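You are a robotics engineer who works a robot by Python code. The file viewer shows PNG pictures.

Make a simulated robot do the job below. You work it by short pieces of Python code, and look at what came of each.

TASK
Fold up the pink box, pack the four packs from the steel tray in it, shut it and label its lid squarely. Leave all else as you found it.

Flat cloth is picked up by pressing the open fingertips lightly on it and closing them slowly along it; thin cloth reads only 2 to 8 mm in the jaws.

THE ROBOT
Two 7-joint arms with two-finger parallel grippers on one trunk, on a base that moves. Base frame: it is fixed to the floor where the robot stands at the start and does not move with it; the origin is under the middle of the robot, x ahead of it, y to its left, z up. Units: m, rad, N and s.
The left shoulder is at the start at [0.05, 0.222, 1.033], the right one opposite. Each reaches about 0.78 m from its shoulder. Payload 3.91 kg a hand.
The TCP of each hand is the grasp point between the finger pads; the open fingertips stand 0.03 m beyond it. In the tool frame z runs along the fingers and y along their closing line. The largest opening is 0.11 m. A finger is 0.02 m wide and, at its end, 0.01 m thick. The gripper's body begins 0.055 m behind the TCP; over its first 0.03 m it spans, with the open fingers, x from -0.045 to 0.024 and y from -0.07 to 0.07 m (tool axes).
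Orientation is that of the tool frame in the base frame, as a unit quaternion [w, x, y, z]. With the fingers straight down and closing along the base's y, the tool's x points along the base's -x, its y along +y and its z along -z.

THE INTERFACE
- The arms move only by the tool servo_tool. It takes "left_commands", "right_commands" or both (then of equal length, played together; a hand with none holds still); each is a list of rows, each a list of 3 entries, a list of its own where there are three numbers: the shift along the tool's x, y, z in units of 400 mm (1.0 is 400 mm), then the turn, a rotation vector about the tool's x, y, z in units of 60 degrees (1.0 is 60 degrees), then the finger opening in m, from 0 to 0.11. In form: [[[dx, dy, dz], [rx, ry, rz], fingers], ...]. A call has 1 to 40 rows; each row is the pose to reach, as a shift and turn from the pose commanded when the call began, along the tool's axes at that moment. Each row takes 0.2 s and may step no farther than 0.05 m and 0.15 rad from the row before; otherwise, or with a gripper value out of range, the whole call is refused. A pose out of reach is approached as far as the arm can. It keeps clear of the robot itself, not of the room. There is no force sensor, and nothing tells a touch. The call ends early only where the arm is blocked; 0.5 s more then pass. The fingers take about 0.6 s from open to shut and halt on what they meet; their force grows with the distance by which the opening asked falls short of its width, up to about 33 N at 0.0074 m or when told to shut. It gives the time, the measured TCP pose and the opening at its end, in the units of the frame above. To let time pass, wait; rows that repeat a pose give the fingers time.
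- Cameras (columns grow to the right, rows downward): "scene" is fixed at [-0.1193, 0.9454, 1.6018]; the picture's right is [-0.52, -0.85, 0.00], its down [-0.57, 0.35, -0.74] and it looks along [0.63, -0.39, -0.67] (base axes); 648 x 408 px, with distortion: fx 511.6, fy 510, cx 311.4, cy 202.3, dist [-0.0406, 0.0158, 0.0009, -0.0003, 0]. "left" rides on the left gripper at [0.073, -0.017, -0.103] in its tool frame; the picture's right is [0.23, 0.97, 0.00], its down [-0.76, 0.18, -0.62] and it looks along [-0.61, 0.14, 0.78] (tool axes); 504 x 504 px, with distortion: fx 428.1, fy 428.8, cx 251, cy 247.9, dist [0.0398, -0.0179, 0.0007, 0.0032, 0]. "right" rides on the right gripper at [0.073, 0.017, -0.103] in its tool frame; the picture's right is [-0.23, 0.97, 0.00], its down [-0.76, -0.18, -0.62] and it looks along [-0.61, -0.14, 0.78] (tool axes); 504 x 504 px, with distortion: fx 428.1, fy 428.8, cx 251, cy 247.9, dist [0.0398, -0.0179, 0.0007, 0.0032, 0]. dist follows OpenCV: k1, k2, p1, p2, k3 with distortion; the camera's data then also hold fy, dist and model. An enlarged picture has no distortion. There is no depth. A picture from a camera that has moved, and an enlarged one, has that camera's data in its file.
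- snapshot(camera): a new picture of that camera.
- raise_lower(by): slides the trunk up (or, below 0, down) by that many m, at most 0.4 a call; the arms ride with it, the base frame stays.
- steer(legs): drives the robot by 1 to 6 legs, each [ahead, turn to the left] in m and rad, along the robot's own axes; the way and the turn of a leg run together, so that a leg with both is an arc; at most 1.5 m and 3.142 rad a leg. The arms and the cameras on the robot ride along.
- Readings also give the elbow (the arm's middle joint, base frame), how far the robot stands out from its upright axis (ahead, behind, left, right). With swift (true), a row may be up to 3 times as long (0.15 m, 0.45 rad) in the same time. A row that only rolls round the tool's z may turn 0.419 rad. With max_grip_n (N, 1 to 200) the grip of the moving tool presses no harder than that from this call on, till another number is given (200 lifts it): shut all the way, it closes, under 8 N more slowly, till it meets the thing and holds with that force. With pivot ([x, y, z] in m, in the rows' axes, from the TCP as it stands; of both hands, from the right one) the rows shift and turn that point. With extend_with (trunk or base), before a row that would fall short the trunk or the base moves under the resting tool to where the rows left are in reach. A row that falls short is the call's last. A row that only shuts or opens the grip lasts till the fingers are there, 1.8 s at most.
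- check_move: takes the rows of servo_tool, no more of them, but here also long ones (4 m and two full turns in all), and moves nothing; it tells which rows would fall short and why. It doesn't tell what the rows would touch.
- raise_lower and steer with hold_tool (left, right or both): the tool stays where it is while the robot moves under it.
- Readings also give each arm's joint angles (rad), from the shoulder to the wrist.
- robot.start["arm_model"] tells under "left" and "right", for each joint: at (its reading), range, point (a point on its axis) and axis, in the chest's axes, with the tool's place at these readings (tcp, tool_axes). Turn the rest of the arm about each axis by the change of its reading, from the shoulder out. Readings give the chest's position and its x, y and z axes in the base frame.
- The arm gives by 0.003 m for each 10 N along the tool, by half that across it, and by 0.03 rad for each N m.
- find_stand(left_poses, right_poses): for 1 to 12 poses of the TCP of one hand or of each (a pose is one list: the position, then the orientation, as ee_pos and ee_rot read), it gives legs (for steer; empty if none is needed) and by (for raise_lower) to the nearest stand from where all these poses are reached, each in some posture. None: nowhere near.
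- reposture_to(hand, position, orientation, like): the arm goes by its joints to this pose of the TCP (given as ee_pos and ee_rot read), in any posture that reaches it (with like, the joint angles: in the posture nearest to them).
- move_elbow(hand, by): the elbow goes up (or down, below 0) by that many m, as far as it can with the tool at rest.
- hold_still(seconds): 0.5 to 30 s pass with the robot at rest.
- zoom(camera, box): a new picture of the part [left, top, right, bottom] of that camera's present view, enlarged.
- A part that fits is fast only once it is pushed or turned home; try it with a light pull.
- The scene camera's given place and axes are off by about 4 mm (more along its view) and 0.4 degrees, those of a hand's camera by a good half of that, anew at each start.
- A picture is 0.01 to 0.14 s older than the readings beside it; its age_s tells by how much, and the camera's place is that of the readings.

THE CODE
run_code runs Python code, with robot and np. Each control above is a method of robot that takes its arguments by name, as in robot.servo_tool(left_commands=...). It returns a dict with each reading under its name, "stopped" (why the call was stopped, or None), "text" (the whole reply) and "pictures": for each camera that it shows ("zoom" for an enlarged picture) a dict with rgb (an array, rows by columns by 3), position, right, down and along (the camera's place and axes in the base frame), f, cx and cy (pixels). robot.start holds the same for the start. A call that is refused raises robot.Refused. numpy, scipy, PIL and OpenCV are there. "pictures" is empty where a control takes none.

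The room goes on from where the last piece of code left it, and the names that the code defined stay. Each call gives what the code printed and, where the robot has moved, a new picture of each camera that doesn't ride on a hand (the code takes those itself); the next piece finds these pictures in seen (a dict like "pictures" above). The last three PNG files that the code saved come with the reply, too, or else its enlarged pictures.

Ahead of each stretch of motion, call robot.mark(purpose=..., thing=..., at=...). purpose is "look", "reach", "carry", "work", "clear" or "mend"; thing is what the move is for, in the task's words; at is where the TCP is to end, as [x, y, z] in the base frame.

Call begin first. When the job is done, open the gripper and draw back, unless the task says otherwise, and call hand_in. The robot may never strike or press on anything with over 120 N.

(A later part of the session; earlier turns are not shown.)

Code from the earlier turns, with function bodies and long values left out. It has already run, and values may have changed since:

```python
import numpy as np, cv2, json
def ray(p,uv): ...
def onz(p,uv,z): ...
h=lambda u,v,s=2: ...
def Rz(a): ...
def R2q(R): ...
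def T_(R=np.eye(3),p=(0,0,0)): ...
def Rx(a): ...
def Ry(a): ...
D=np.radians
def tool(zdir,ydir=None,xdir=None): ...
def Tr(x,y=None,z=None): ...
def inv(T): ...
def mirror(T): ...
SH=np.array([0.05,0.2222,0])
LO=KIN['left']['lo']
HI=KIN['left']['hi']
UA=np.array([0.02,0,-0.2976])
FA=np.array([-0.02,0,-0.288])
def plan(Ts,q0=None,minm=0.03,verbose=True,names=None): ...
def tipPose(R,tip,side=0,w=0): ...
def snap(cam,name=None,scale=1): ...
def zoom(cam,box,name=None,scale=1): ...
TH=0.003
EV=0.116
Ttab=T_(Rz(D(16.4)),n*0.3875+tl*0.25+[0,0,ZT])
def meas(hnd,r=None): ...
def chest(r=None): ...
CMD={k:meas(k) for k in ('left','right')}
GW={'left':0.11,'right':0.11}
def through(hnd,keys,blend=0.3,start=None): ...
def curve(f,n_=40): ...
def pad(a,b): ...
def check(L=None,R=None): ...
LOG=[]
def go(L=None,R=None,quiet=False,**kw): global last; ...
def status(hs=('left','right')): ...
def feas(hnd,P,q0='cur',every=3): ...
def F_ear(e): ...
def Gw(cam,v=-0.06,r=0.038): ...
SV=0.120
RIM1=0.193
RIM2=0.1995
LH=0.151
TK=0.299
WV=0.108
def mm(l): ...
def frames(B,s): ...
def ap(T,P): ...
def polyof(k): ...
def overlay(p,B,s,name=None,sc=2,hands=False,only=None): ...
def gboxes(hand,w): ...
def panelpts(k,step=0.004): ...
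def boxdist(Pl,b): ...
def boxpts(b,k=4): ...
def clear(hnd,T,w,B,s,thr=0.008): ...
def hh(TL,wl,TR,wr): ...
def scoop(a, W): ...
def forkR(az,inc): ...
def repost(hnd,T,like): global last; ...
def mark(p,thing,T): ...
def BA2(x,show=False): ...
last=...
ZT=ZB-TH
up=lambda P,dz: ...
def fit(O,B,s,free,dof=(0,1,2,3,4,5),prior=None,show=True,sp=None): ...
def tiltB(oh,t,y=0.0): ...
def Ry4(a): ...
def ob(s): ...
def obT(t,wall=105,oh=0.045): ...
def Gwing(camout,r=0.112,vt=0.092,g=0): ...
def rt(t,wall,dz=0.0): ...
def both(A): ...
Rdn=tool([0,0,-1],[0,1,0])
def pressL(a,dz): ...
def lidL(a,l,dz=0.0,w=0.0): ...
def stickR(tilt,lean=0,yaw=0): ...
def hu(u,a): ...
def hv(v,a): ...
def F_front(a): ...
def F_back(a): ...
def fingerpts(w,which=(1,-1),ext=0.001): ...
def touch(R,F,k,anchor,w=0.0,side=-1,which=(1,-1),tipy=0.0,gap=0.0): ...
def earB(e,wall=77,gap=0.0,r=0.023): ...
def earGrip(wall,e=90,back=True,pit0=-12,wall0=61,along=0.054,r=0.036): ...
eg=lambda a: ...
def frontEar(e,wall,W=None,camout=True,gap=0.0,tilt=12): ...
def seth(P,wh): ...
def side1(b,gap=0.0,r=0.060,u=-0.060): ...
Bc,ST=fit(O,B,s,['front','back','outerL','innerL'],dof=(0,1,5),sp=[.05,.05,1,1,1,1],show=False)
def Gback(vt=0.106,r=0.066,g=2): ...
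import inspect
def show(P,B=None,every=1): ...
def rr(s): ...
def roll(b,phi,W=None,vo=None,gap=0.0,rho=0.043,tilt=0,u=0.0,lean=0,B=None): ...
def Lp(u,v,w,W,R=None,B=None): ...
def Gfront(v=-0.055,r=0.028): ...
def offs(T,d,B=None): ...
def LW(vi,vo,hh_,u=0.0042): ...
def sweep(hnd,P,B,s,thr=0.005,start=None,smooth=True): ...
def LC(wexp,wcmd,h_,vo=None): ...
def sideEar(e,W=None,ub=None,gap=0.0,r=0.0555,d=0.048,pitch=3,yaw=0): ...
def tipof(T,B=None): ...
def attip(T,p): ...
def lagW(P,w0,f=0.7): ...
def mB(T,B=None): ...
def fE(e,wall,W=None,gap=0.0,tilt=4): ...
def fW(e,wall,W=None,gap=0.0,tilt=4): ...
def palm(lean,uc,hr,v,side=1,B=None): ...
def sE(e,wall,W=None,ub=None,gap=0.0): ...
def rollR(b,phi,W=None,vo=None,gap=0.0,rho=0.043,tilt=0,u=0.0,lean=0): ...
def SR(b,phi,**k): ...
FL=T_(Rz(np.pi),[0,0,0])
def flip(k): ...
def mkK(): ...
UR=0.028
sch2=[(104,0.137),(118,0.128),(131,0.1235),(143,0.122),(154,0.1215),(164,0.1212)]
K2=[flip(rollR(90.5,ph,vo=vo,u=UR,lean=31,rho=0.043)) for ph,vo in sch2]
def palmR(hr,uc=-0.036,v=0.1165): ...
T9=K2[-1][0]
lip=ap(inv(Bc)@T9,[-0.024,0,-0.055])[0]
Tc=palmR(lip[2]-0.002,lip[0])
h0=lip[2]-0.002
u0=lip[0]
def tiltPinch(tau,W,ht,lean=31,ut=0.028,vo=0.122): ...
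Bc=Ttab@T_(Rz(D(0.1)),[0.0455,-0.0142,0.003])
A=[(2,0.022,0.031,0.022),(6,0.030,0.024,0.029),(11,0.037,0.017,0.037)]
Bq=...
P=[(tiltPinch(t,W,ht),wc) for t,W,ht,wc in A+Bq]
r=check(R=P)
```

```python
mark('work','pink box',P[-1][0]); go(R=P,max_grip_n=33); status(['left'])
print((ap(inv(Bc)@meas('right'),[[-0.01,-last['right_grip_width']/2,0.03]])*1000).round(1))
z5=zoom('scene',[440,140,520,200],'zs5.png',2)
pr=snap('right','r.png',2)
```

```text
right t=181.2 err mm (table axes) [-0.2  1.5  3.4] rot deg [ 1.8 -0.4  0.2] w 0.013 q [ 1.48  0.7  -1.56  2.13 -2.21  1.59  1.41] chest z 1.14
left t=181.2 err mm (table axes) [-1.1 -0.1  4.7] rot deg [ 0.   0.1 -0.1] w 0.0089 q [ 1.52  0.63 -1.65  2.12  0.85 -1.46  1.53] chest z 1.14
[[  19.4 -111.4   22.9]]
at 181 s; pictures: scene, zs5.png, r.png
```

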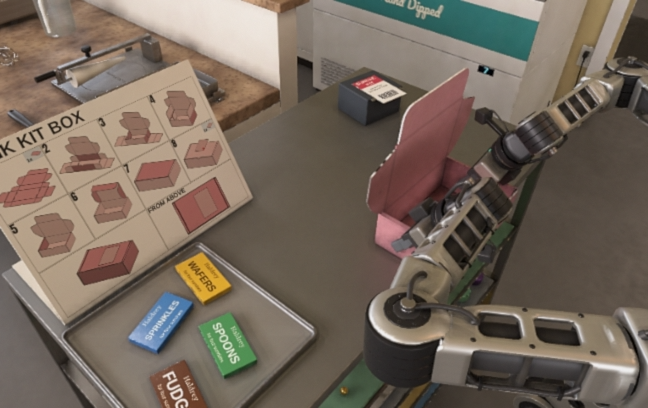

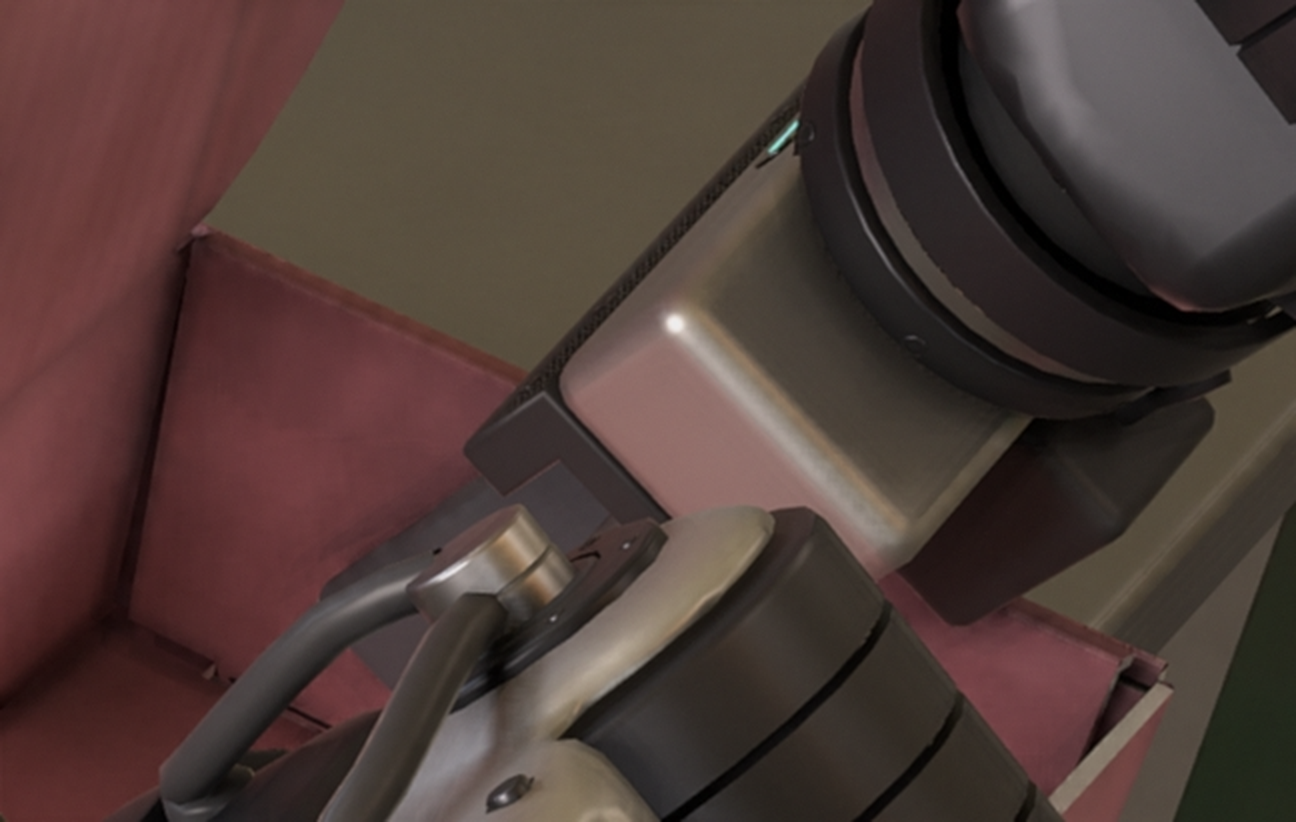

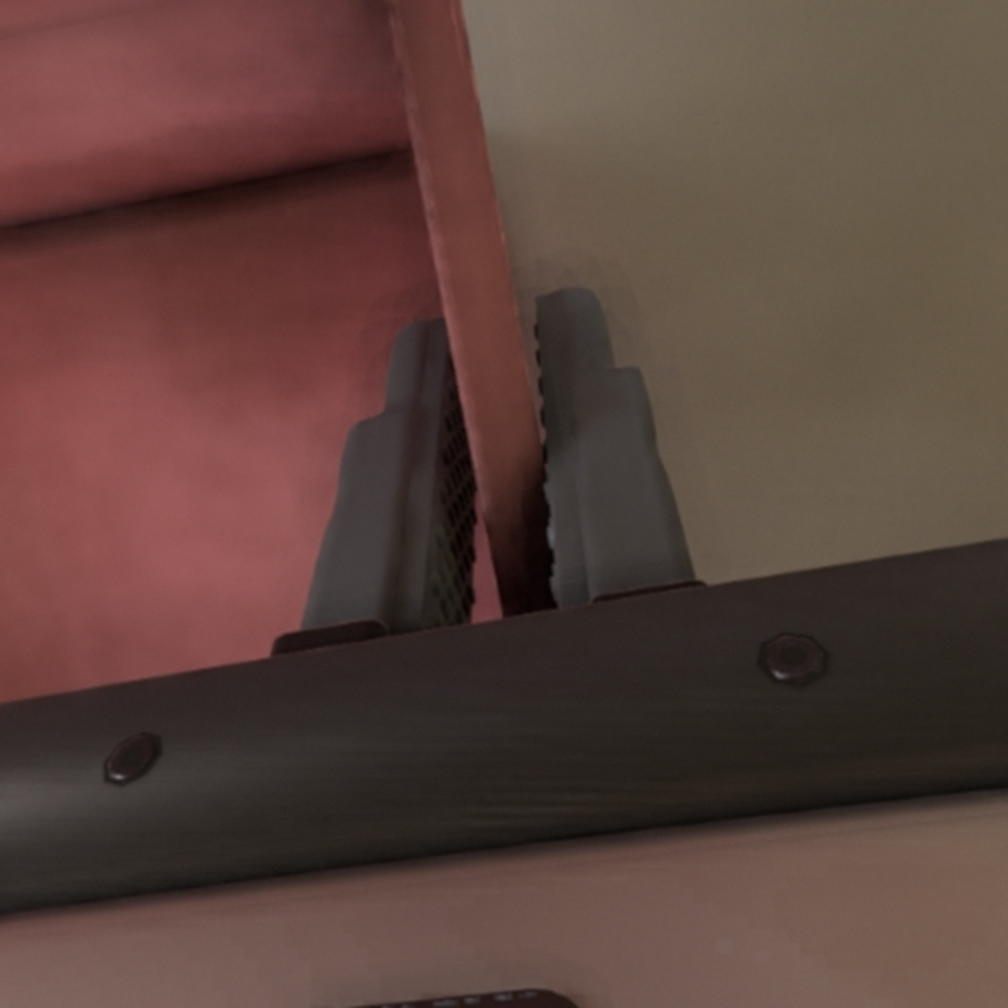

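```python
P=[(tiltPinch(4,0.0135,0.018,vo=0.1215),0.0105),(palmR(0.082,u0,0.1168),0.0068)]+[(palmR(h_,u0,0.1168),0.0068) for h_ in (0.076,0.070,0.065,0.062)]
mark('work','pink box',P[-1][0]); go(R=P); status(['left'])
print((ap(inv(Bc)@meas('right'),[[-0.024,0,-0.055],[-0.01,0,0.03]])*1000).round(1))
z5=zoom('scene',[440,140,520,200],'zs5.png',2)
pr=snap('right','r.png',2)
```

```text
right t=182.8 err mm (table axes) [-0.6  2.8 17.3] rot deg [-0.1  1.5 -0.2] w 0.0097 q [ 1.43  0.76 -1.52  2.13 -2.19  1.49  1.41] chest z 1.1396
left t=182.8 err mm (table axes) [-1.7 -0.2  4.8] rot deg [-0.1 -0.1 -0.1] w 0.0089 q [ 1.52  0.62 -1.65  2.12  0.85 -1.46  1.53] chest z 1.1396
[[ -36.  -113.8   80.6]
 [  18.1 -114.1   13.5]]
at 183 s; pictures: scene, zs5.png, r.png
```

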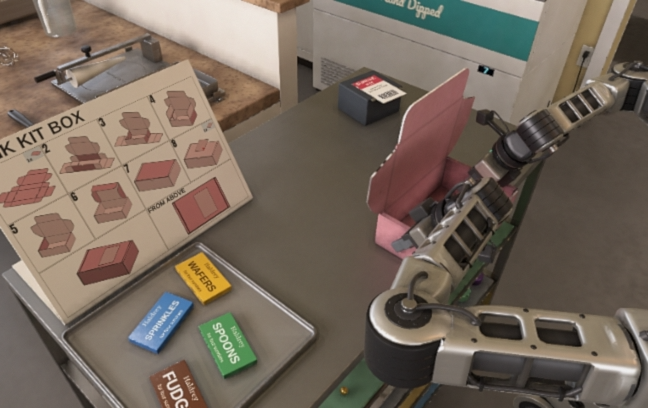

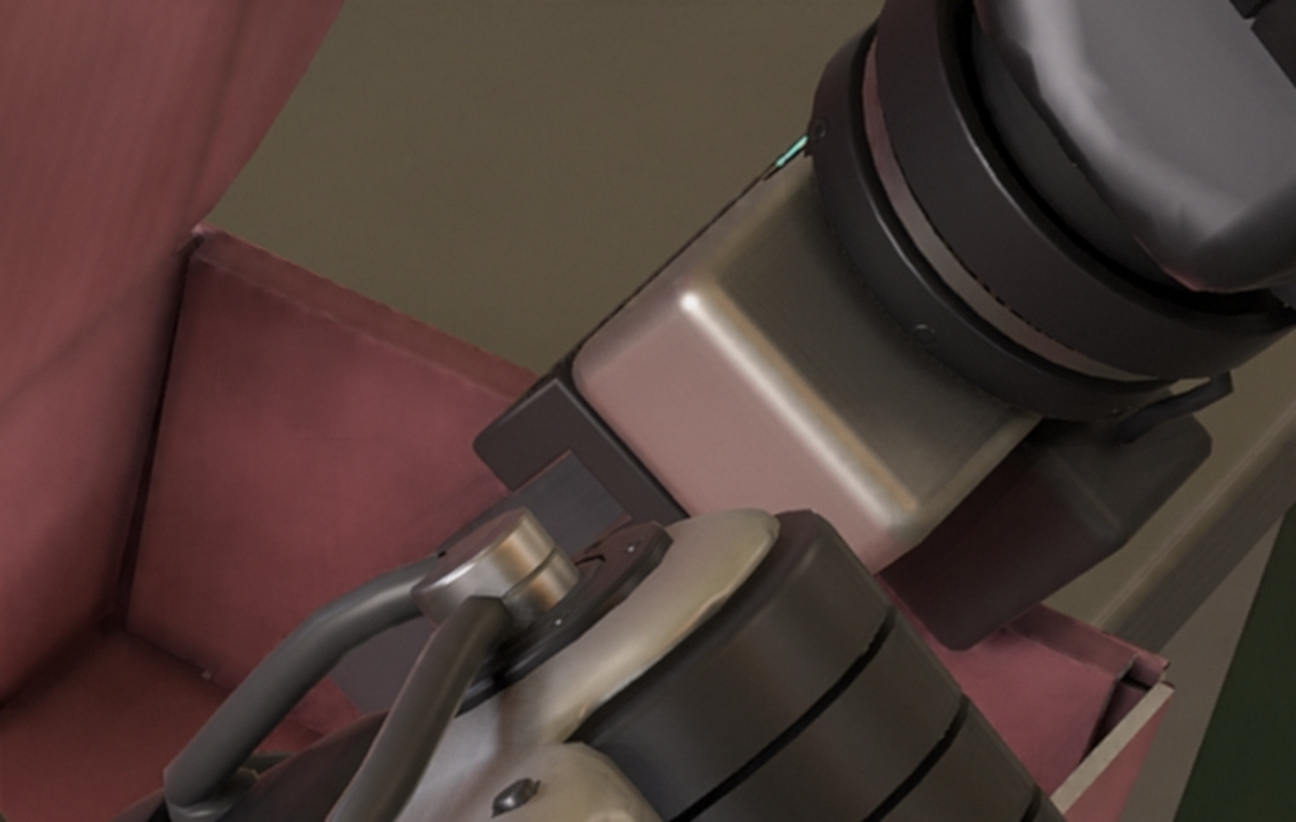

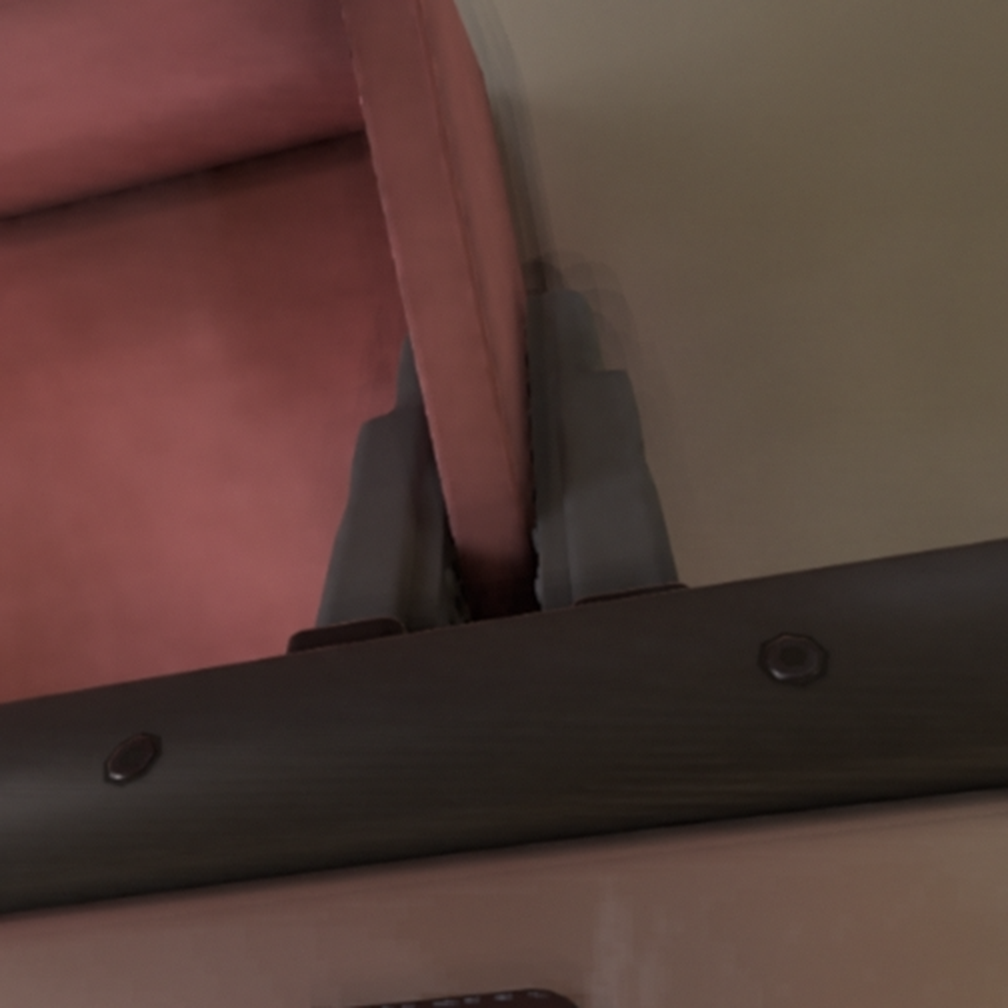

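```python
P=[(palmR(0.071,u0,0.1160),0.0068),(palmR(0.080,u0,0.1152),0.012),(palmR(0.088,u0,0.1150),0.024),(palmR(0.094,u0,0.1150),0.028)]
mark('clear','pink box',P[-1][0]); go(R=P); status(['left'])
z5=zoom('scene',[440,140,520,200],'zs5.png',2)
zt1=zoom('scene',[120,240,270,340],'zt1.png',2)
zt2=zoom('scene',[120,308,270,408],'zt2.png',2)
```

```text
right t=184.0 err mm (table axes) [ 0.6 -0.2  1.9] rot deg [ 0.3 -0.5 -0.2] w 0.0279 q [ 1.47  0.77 -1.52  2.16 -2.18  1.5   1.42] chest z 1.1401
left t=184.0 err mm (table axes) [-1.7 -0.3  4.7] rot deg [ 0.2 -0.  -0.1] w 0.0089 q [ 1.52  0.62 -1.65  2.12  0.84 -1.46  1.54] chest z 1.1401
at 184 s; pictures: scene, zs5.png, zt1.png, zt2.png
```

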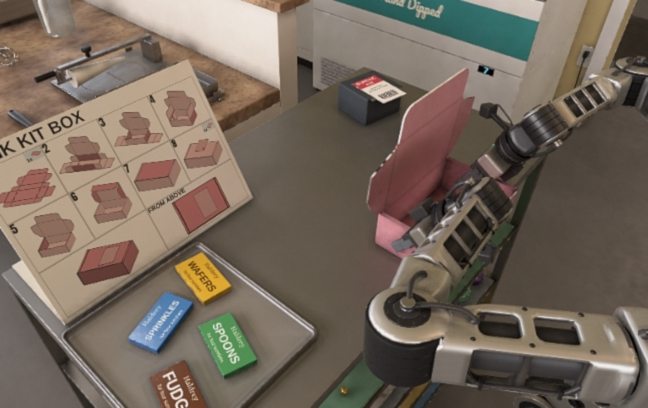

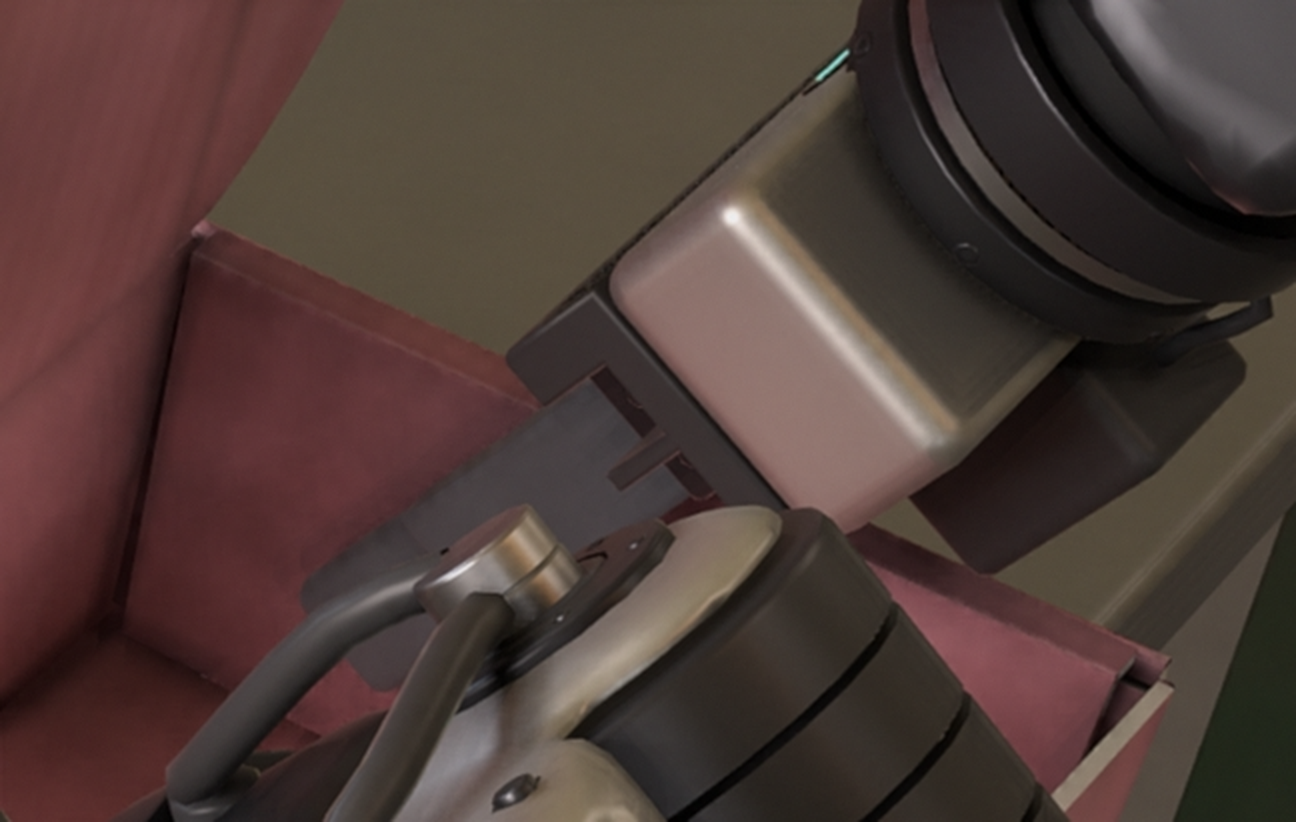

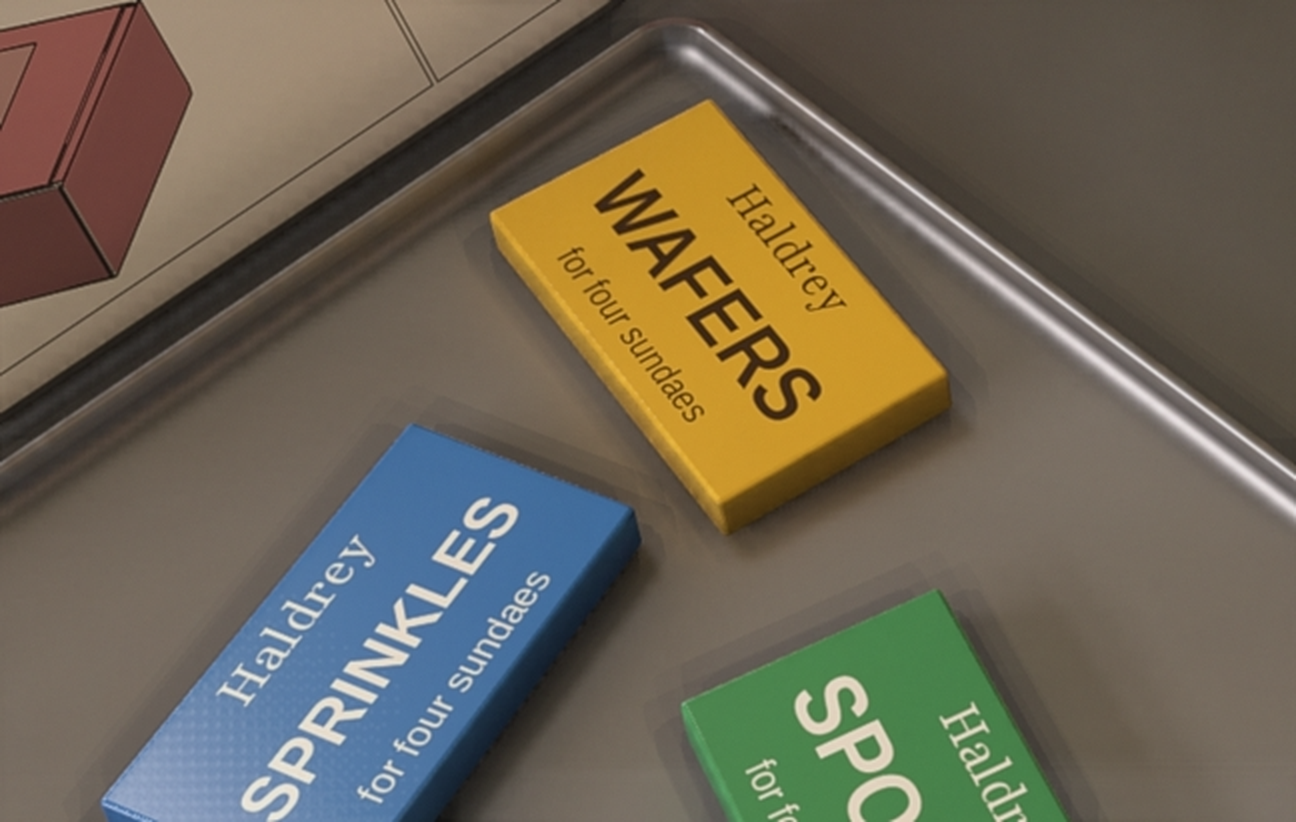

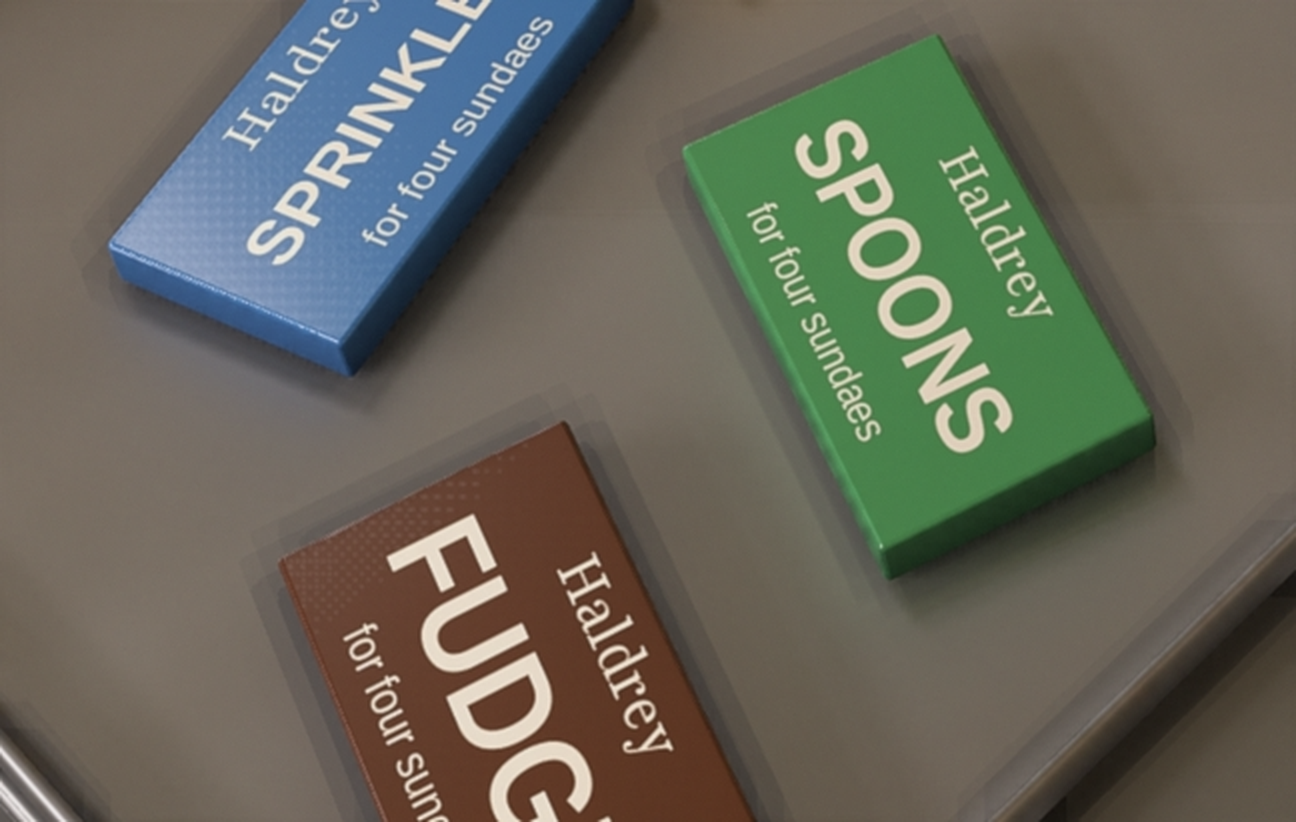

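```python
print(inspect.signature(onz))
ZTR=ZT+0.0015
def P3(p,uv,z):
    o,v=ray(p,h(*uv,2)); return o+v*(z-o[2])/v[2]
def thick(p,top,bot):
    b=P3(p,bot,ZTR); o,v=ray(p,h(*top,2)); t=((b-o)[:2]@v[:2])/(v[:2]@v[:2]); return (o+t*v)[2]-ZTR
print([round(thick(*a)*1000,1) for a in [(zt1,(722,503),(727,534)),(zt1,(946,372),(950,406)),(zt1,(634,507),(641,541)),(zt2,(342,343),(351,376)),(zt2,(885,548),(890,580)),(zt2,(1151,413),(1155,447))]])
PH=0.0135
C={'WAFERS':[(zt1,(490,215)),(zt1,(708,99)),(zt1,(946,372)),(zt1,(722,503))],'SPRINKLES':[(zt1,(414,424)),(zt1,(634,507)),(zt2,(342,343)),(zt2,(108,243))],'SPOONS':[(zt2,(683,148)),(zt2,(938,36)),(zt2,(1151,413)),(zt2,(885,548))],'FUDGE':[(zt2,(278,559)),(zt2,(564,421)),(zt2,(752,815)),(zt2,(382,815))]}
def packs(PH):
    PK={}
    for k,c in C.items():
        Q=ap(inv(Ttab),np.array([P3(p,uv,ZTR+PH) for p,uv in c]))
        d=(Q[0]-Q[3])+(Q[1]-Q[2]); d/=np.linalg.norm(d); wd=np.linalg.norm(Q[0]-Q[1]); L=(np.linalg.norm(Q[0]-Q[3])+np.linalg.norm(Q[1]-Q[2]))/2
        cen=Q.mean(0) if k!='FUDGE' else (Q[0]+Q[1])/2-d*PK['SPOONS'][3]/2
        PK[k]=(cen,np.degrees(np.arctan2(d[1],d[0])),wd,L); print(k,(cen*1000).round(1),'long axis %.1f'%PK[k][1],'w %.1f L %.1f'%(wd*1000,L*1000))
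    return PK
PK=packs(PH)
print(last['robot x, y, heading'],(inv(Ttab)@chest())[:3,3])
print([ (ap(inv(Ttab),P3(zt1,uv,ZT+0.02))[0]*1000).round(0) for uv in [(690,22),(1290,480),(10,460)]],[ (ap(inv(Ttab),P3(zt2,uv,ZT+0.02))[0]*1000).round(0) for uv in [(1290,540),(1000,815),(40,760)]])
```

```text
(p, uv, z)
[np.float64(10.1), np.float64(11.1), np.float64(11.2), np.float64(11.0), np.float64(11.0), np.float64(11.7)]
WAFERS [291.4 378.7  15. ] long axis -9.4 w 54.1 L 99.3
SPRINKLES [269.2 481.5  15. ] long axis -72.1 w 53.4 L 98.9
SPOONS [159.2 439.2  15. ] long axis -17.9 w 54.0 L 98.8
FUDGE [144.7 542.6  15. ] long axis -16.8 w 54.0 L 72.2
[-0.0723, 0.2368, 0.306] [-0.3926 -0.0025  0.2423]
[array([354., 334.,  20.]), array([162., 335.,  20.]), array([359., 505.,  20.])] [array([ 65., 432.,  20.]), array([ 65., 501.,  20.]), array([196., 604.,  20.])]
at 184 s; pictures: none, as the robot has not moved
```

```python
import inspect
print(ST)
print(Bc)
print(CMD, GW)
p=snap('scene','s.png',2)
```

```text
{'front': 85.0, 'back': 89.0, 'lid': 3.4, 'tuck': 0, 'wingL': 0, 'wingR': -1.7, 'ebL': np.float64(92.04030029068872), 'ebR': 90.0, 'efL': 90, 'efR': 90.0, 'outerL': 90.5, 'outerR': 90.5, 'rimL': 86.0, 'rimR': 75.0, 'innerL': 93.0, 'innerR': 104.0}
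[[ 0.9588 -0.284   0.      0.3494]
 [ 0.284   0.9588  0.      0.3479]
 [ 0.      0.      1.      0.9008]
 [ 0.      0.      0.      1.    ]]
{'left': array([[-0.7761, -0.2823,  0.5639,  0.3302],
       [-0.2284,  0.9593,  0.166 ,  0.462 ],
       [-0.5878,  0.    , -0.809 ,  0.9464],
       [ 0.    ,  0.    ,  0.    ,  1.    ]]), 'right': array([[ 0.8219,  0.284 ,  0.4938,  0.3941],
       [ 0.2434, -0.9588,  0.1463,  0.2412],
       [ 0.515 ,  0.    , -0.8572,  0.96  ],
       [ 0.    ,  0.    ,  0.    ,  1.    ]])} {'left': 0.0, 'right': 0.028}
at 184 s; pictures: s.png
```

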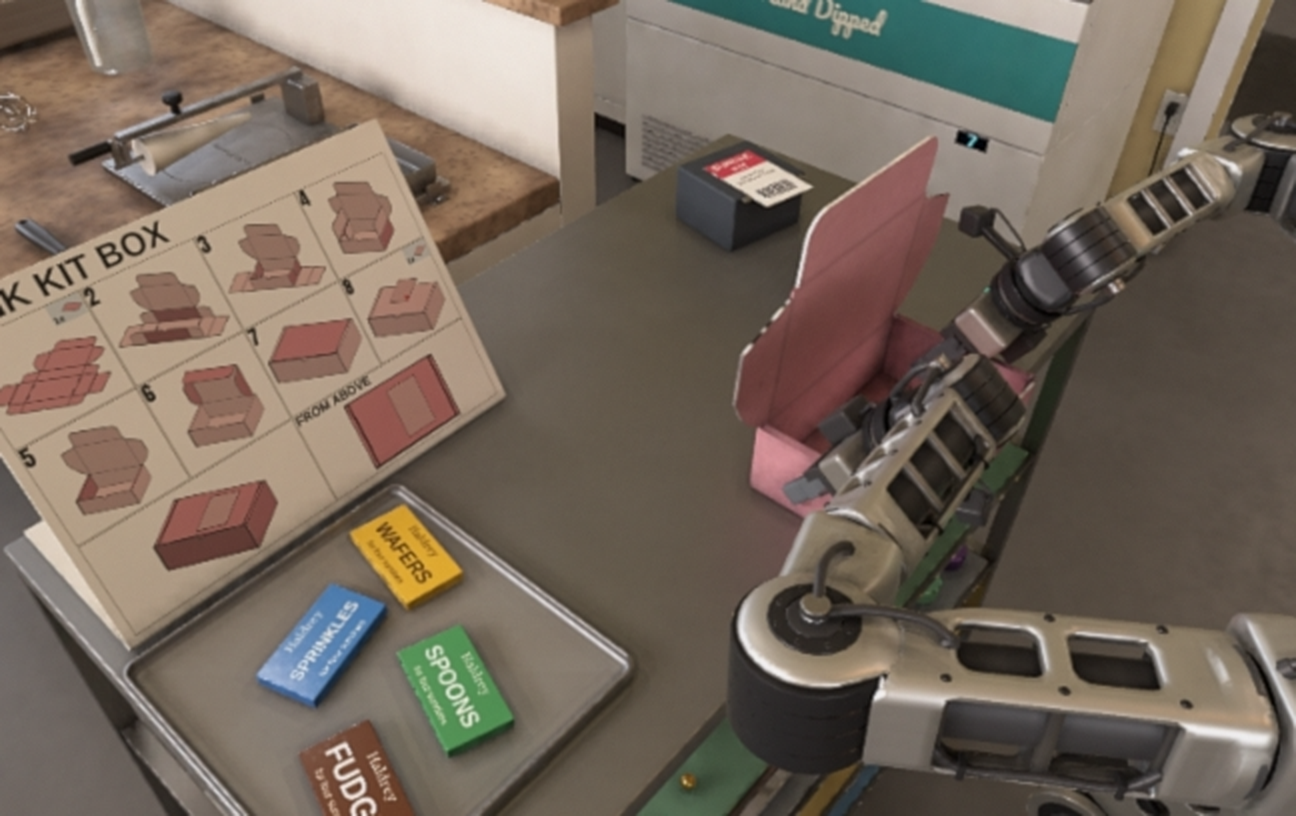

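```python
print(last['text'])
z=zoom('scene',[0,60,260,330],'card.png',2)
print(z['rgb'].shape)
```

```text
time: 184.0
left_ee_pos: [0.3286, 0.4613, 0.9511]
left_ee_rot: [0.306, -0.134, 0.941, 0.045]
left_grip_width: 0.0089
left_joint angles: [1.515, 0.625, -1.648, 2.124, 0.845, -1.463, 1.538]
left_elbow: [0.0992, 0.69, 1.1249]
right_ee_pos: [0.3947, 0.2412, 0.9619]
right_ee_rot: [-0.041, 0.953, 0.136, 0.268]
right_grip_width: 0.0279
right_joint angles: [1.47, 0.77, -1.524, 2.157, -2.185, 1.501, 1.422]
right_elbow: [0.3165, -0.0776, 1.115]
right joints allow a turn about the tool's z of: [2.094, -4.887]
trunk travel left (down, up): [-0.384, 0.099]
robot x, y, heading: [-0.0723, 0.2368, 0.306]
stands out: [0.479, 0.293, 0.44, 0.474]
chest position: [-0.0742, 0.2355, 1.1401]
chest axes: [[0.9529, 0.3033, 0.0008], [-0.3033, 0.9529, 0.0], [-0.0007, -0.0002, 1.0]]
(411, 648, 3)
at 184 s; pictures: card.png
```

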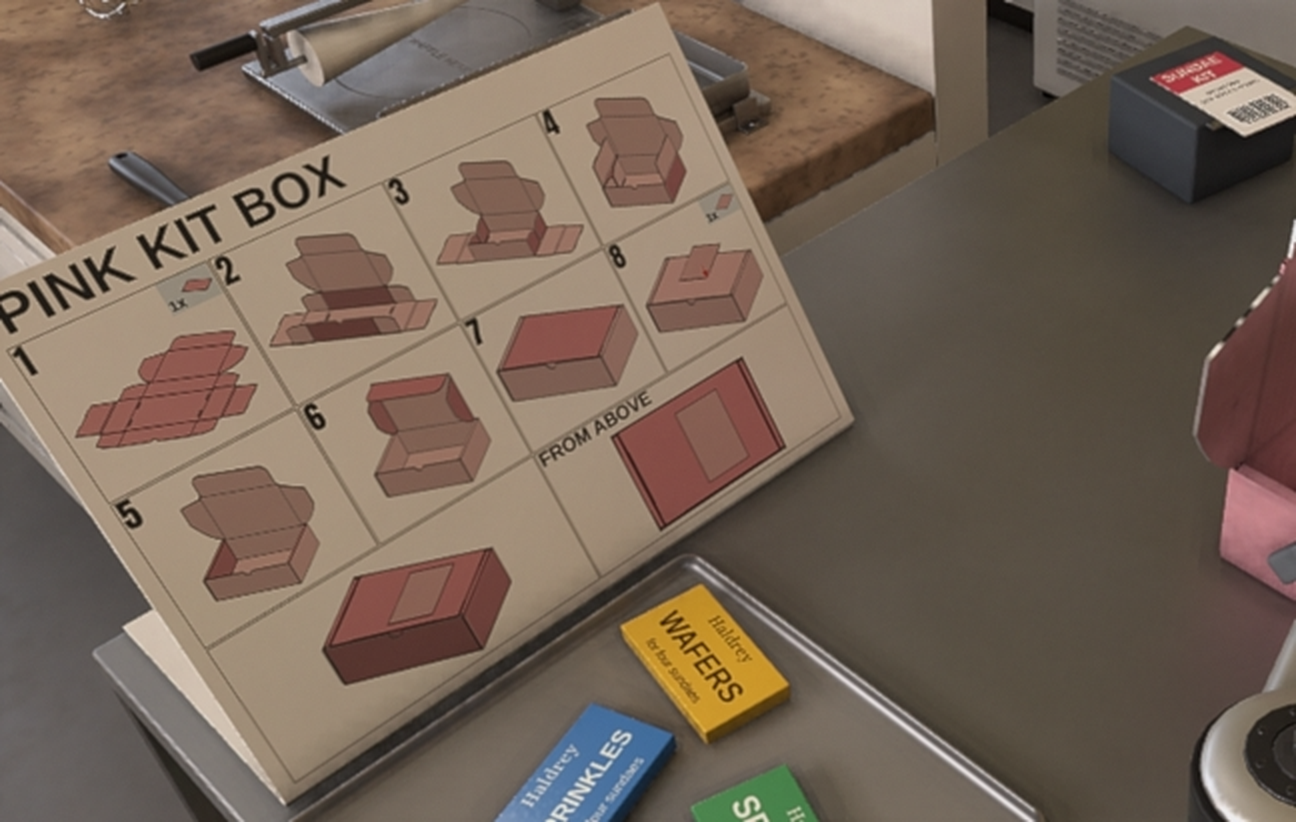

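```python
PK=packs(0.011)
print(LO,HI,SH,UA,FA)
for r in LOG[:3]+[robot.start]:
    print(r.get('stands out'), r.get('robot x, y, heading'))
def gpose(name,pitch=0,tiph=0.003,along=0.0):
    c,ang,_,_=PK[name]
    R=Ttab[:3,:3]@Rz(D(ang))@Ry(D(-pitch))@Rdn
    tip=ap(Ttab,[c[0]+along*np.cos(D(ang)),c[1]+along*np.sin(D(ang)),0.0015+tiph])[0]
    return tipPose(R,tip)
pl=lambda T:T[:3,3].tolist()+list(R2q(T[:3,:3]))
def standafter(legs,st=None):
    x,y,th=st or last['robot x, y, heading']
    for a,t in legs:
        if abs(t)<1e-6: x+=a*np.cos(th); y+=a*np.sin(th)
        else: x+=a/t*(np.sin(th+t)-np.sin(th)); y-=a/t*(np.cos(th+t)-np.cos(th)); th+=t
    q=ap(inv(Ttab),[x,y,ZT])[0]; return q[:2].round(3),round(np.degrees(th)-16.4,1)
for names,pit in ((['SPRINKLES'],0),(['WAFERS'],0),(['WAFERS'],15),(list(PK),0)):
    r=robot.find_stand(left_poses=[pl(gpose(n,pit)) for n in names])
    print(names,pit,r['text'], standafter(r['legs']) if r.get('legs') is not None else None)
```

```text
WAFERS [293.3 377.6  12.5] long axis -9.4 w 54.3 L 99.7
SPRINKLES [271.1 480.7  12.5] long axis -72.1 w 53.6 L 99.3
SPOONS [160.6 438.3  12.5] long axis -17.9 w 54.2 L 99.2
FUDGE [146.  542.   12.5] long axis -16.8 w 54.2 L 72.5
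[-1.1519 -0.4014 -2.5656  0.0349 -2.8623 -2.0071 -3.002 ] [2.9671 2.5656 2.5656 2.5133 2.8623 2.0071 3.002 ] [0.05   0.2222 0.    ] [ 0.02    0.     -0.2976] [-0.02   0.    -0.288]
[0.618, 0.293, 0.481, 0.298] [-0.0723, 0.2368, 0.306]
[0.618, 0.293, 0.482, 0.293] [-0.0723, 0.2368, 0.306]
[0.618, 0.293, 0.482, 0.297] [-0.0722, 0.2368, 0.306]
[0.448, 0.293, 0.541, 0.297] [0.0017, -0.0026, 0.002]
['SPRINKLES'] 0 legs: [[0.0, 1.107], [0.1677, 0.0], [0.0, -1.63]]
by: 0.0 (array([-0.318,  0.15 ]), np.float64(-28.8))
['WAFERS'] 0 legs: [[0.0, 1.107], [0.1677, 0.0], [0.0, -1.63]]
by: 0.0 (array([-0.318,  0.15 ]), np.float64(-28.8))
['WAFERS'] 15 legs: [[0.0, 0.785], [0.1061, 0.0], [0.0, -1.047]]
by: 0.0 (array([-0.317,  0.075]), np.float64(-13.9))
['WAFERS', 'SPRINKLES', 'SPOONS', 'FUDGE'] 0 legs: [[0.0, 1.107], [0.1677, 0.0], [0.0, -1.63]]
by: 0.0 (array([-0.318,  0.15 ]), np.float64(-28.8))
at 184 s; pictures: scene
```

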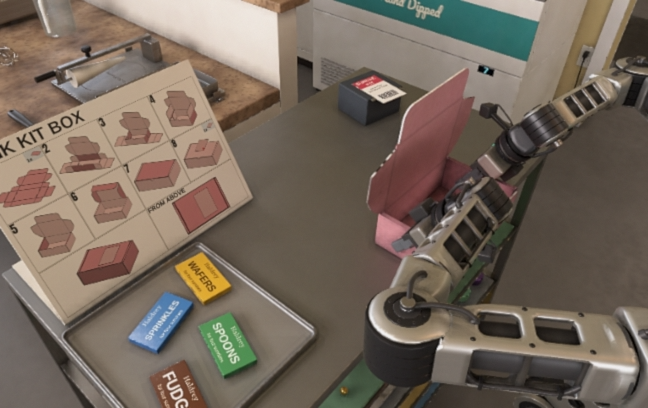

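```python
print(LH,TK,WV,EV,SV,TH,RIM1,RIM2)
ST.update(rimR=86.,innerR=93.)
F=frames(np.eye(4),dict(ST,back=90,lid=90,tuck=90,wingL=90,front=90))
for k in ('lid','tuck','wingL','front','back','innerL','rimL'):
    P=polyof(k); 
    for w in (0,-TH):
        Q=ap(F[k],np.c_[P[:,:2],np.full(len(P),w)]); print(k,w,(Q.min(0)*1000).round(1),(Q.max(0)*1000).round(1))
print(polyof('tuck')*1000); print(polyof('front')*1000)
```

```text
0.151 0.299 0.108 0.116 0.12 0.003 0.193 0.1995
lid 0 [ -71.3 -108.    71.3] [ 76.7 108.   71.3]
lid -0.003 [ -71.3 -108.    74.3] [ 76.7 108.   74.3]
tuck 0 [ -69.8 -104.     3.3] [-69.8 104.   72.8]
tuck -0.003 [ -72.8 -104.     3.3] [-72.8 104.   72.8]
wingL 0 [-66.3 106.5   9. ] [ 74.7 106.5  72.8]
wingL -0.003 [-66.3 109.5   9. ] [ 74.7 109.5  72.8]
front 0 [ -75.2 -116.    -1.5] [-75.2 116.   72. ]
front -0.003 [ -78.2 -116.    -1.5] [-78.2 116.   72. ]
back 0 [  75.2 -116.    -1.5] [ 75.2 116.   72.8]
back -0.003 [  78.2 -116.    -1.5] [ 78.2 116.   72.8]
innerL 0 [-74.3 113.8   1.4] [ 74.3 114.4  71.9]
innerL -0.003 [-74.3 110.8   1.4] [ 74.3 111.4  71.9]
rimL 0 [-74.3 112.8  70. ] [ 74.3 119.3  70.4]
rimL -0.003 [-74.3 113.   73. ] [ 74.3 119.5  73.4]
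[[ 299.  -104.     0. ]
 [ 350.  -104.     0. ]
 [ 363.   -97.     0. ]
 [ 368.5  -84.     0. ]
 [ 368.5   84.     0. ]
 [ 363.    97.     0. ]
 [ 350.   104.     0. ]
 [ 299.   104.     0. ]]
[[ -76.7 -116.     0. ]
 [-150.2 -116.     0. ]
 [-150.2  116.     0. ]
 [ -76.7  116.     0. ]]
at 184 s; pictures: none, as the robot has not moved
```

```python
def chestAt(X,Y,hd,dz=0): return Ttab@T_(Rz(D(hd)),[X,Y,0.242+dz])
def boxAt(X,Y,yaw): return Ttab@T_(Rz(D(yaw)),[X,Y,0.003])
def feasC(hnd,P,Cst,q0=None,every=3,verbose=True):
    Ci=inv(Cst); Ts=[Ci@T for T,w in P]
    if hnd=='right': Ts=[mirror(T) for T in Ts]
    path=plan(Ts,q0=q0,verbose=verbose,names=[str(i) if (i%every==0 or i==len(Ts)-1) else '' for i in range(len(Ts))])
    ext=[np.linalg.norm(T[:3,3]-0.19*T[:3,2]-SH) for T in Ts]
    jump=max([np.abs(a[1]-b[1]).max() for a,b in zip(path[:-1],path[1:])] or [0])
    print('   ',hnd,'n %d/%d'%(len(path),len(Ts)),'ext %.3f..%.3f'%(min(ext),max(ext)),'min margin %.2f'%min([p[3] for p in path] or [0]),'jump %.2f'%jump)
    return path
def wingPose(B,s,al,phi,beta,a=0.105,d=0.042,back=0.0,wn=-0.0015):
    """left hand caging the left wing; al = lid's angle above shut"""
    s2=dict(s,lid=180-s['back']-al,wingL=phi); F=frames(B,s2)['wingL']
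    z=np.array([-np.cos(D(beta)),-np.sin(D(beta)),0]); R=tool(z,ydir=[0,0,1])
    return F@tipPose(R,np.array([LH+a,WV+d,wn])-z*back), s2
def wingPath(B,s,b0=45,b1=45,b2=22):
    P=[(wingPose(B,s,87,0,b0,back=k)[0],0.03) for k in (0.06,0.03)]
    P+=[(wingPose(B,s,87,ph,b0+(b1-b0)*ph/100)[0],0.008) for ph in np.linspace(0,100,9)]
    P+=[(wingPose(B,s,87-50*f,100,b1+(b2-b1)*f)[0],0.008) for f in np.linspace(0,1,6)[1:]]
    P+=[(wingPose(B,s,37,100,b2,back=k)[0],0.025) for k in (0.025,0.05)]
    return P
for (cs,bx) in (((-0.322,-0.009,-10,0.0),(0.16,-0.02,-5)),((-0.322,-0.009,-10,0.08),(0.16,-0.02,-5)),((-0.322,-0.009,-10,0.08),(0.14,-0.03,-8))):
    Cst=chestAt(*cs); B=boxAt(*bx); print(cs,bx)
    P=wingPath(B,ST)
    feasC('left',P,Cst,every=4); feasC('right',[(mB(T,B),w) for T,w in P],Cst,every=4)
```

```text
(-0.322, -0.009, -10, 0.0) (0.16, -0.02, -5)
  unreachable at 13  0.02960210639838179
  unreachable at 14  -0.021176080038960432
  unreachable at 15  -0.028280672971705112
  unreachable at 16 16 -0.10257722777921385
  unreachable at 17 17 -0.17165280049627762
        0 [ 1.35  0.74 -0.52  1.11 -1.41  1.92 -1.04] mg 0.08 jump 0.00 elb [ 0.27  0.42 -0.03]
        4 [ 0.99  0.86 -0.38  1.71 -1.58  1.56 -0.45] mg 0.45 jump 0.28 elb [ 0.23  0.44 -0.1 ]
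        8 [ 1.06  0.81 -0.62  2.21 -2.26  1.7   0.77] mg 0.30 jump 0.31 elb [ 0.24  0.43 -0.09]
       12 [ 1.35  0.76 -1.21  2.4  -2.61  1.91  1.55] mg 0.10 jump 0.30 elb [ 0.27  0.41 -0.04]
    left n 13/18 ext 0.172..0.519 min margin 0.05 jump 0.31
        0 [ 1.47  0.4  -0.68  0.96 -1.45  1.81 -1.04] mg 0.20 jump 0.00 elb [ 0.33  0.33 -0.01]
        4 [ 1.17  0.49 -0.61  1.57 -1.73  1.52 -0.4 ] mg 0.48 jump 0.30 elb [ 0.3   0.35 -0.09]
        8 [ 1.38  0.51 -1.05  2.   -2.28  1.57  0.92] mg 0.43 jump 0.35 elb [ 0.32  0.35 -0.04]
       12 [ 1.69  0.36 -1.58  2.13 -2.46  1.75  1.8 ] mg 0.26 jump 0.28 elb [0.33 0.31 0.04]
       16 [ 1.88  0.15 -2.1   2.35 -2.71  1.87  2.43] mg 0.13 jump 0.21 elb [0.34 0.25 0.08]
       17 [ 1.89  0.11 -2.06  2.42 -2.66  1.96  2.47] mg 0.05 jump 0.09 elb [0.34 0.24 0.08]
    right n 18/18 ext 0.245..0.538 min margin 0.05 jump 0.35
(-0.322, -0.009, -10, 0.08) (0.16, -0.02, -5)
  unreachable at 17 17 -0.014787631378440746
        0 [-0.84  2.4   0.38  1.21  0.02  1.23 -1.77] mg 0.16 jump 0.00 elb [0.23 0.42 0.14]
        4 [-0.62  2.5   0.1   1.75  0.41  0.56 -1.78] mg 0.07 jump 0.26 elb [0.21 0.4  0.18]
        8 [ 0.81  0.87 -0.67  2.26  0.71 -1.5  -2.35] mg 0.26 jump 1.45 elb [ 0.21  0.44 -0.13]
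       12 [ 0.85  0.7  -1.05  2.38  0.11 -1.84 -1.77] mg 0.13 jump 0.23 elb [ 0.23  0.4  -0.15]
       16 [ 0.67  0.8  -1.44  2.46 -0.56 -1.75 -1.51] mg 0.05 jump 0.21 elb [ 0.19  0.42 -0.17]
    left n 17/18 ext 0.215..0.504 min margin 0.05 jump 1.45
        0 [ 1.29  0.46 -0.72  1.07 -1.45  1.69 -1.11] mg 0.32 jump 0.00 elb [ 0.32  0.34 -0.06]
        4 [ 1.    0.54 -0.67  1.62 -1.76  1.37 -0.48] mg 0.64 jump 0.31 elb [ 0.28  0.36 -0.13]
        8 [ 1.23  0.56 -1.17  2.05 -2.46  1.43  0.98] mg 0.40 jump 0.39 elb [ 0.3   0.36 -0.08]
       12 [ 1.67  0.32 -1.85  2.12 -2.59  1.64  2.  ] mg 0.27 jump 0.30 elb [0.34 0.3  0.02]
       16 [ 1.75  0.01 -2.33  2.23 -2.83  1.88  2.62] mg 0.03 jump 0.23 elb [0.35 0.21 0.04]
       17 [ 1.74 -0.02 -2.31  2.3  -2.8   1.97  2.64] mg 0.04 jump 0.09 elb [0.35 0.2  0.04]
    right n 18/18 ext 0.277..0.524 min margin 0.03 jump 0.39
(-0.322, -0.009, -10, 0.08) (0.14, -0.03, -8)
  unreachable at 16 16 0.015981559736149453
  unreachable at 17 17 -0.049089099194971286
        0 [-0.84  2.41  0.41  1.25 -0.01  1.23 -1.77] mg 0.16 jump 0.00 elb [0.23 0.42 0.14]
        4 [-0.62  2.5   0.12  1.78  0.4   0.56 -1.79] mg 0.06 jump 0.25 elb [0.21 0.4  0.18]
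        8 [ 0.81  0.87 -0.67  2.3   0.72 -1.51 -2.36] mg 0.22 jump 1.46 elb [ 0.21  0.44 -0.13]
       12 [ 0.84  0.69 -1.06  2.43  0.1  -1.85 -1.79] mg 0.08 jump 0.23 elb [ 0.23  0.4  -0.15]
    left n 16/18 ext 0.206..0.499 min margin 0.04 jump 1.46
        0 [ 1.83  0.76 -1.82  1.3  -0.66  1.19 -1.25] mg 0.75 jump 0.00 elb [0.27 0.41 0.06]
        4 [ 2.09  0.77 -2.24  1.78 -0.8   0.49 -0.68] mg 0.33 jump 0.33 elb [0.25 0.42 0.1 ]
        8 [ 2.08  0.55 -2.1   2.16  0.87 -0.99 -1.51] mg 0.35 jump 1.98 elb [0.28 0.36 0.12]
       12 [ 1.48  0.35 -1.68  2.2   0.44 -1.84 -1.24] mg 0.16 jump 0.31 elb [ 0.33  0.31 -0.03]
       16 [ 0.79  0.38 -1.59  2.28 -0.55 -1.9  -1.57] mg 0.11 jump 0.30 elb [ 0.25  0.31 -0.2 ]
       17 [ 0.7   0.35 -1.58  2.33 -0.65 -1.94 -1.66] mg 0.06 jump 0.10 elb [ 0.24  0.31 -0.22]
    right n 18/18 ext 0.267..0.490 min margin 0.04 jump 1.98
at 184 s; pictures: none, as the robot has not moved
```

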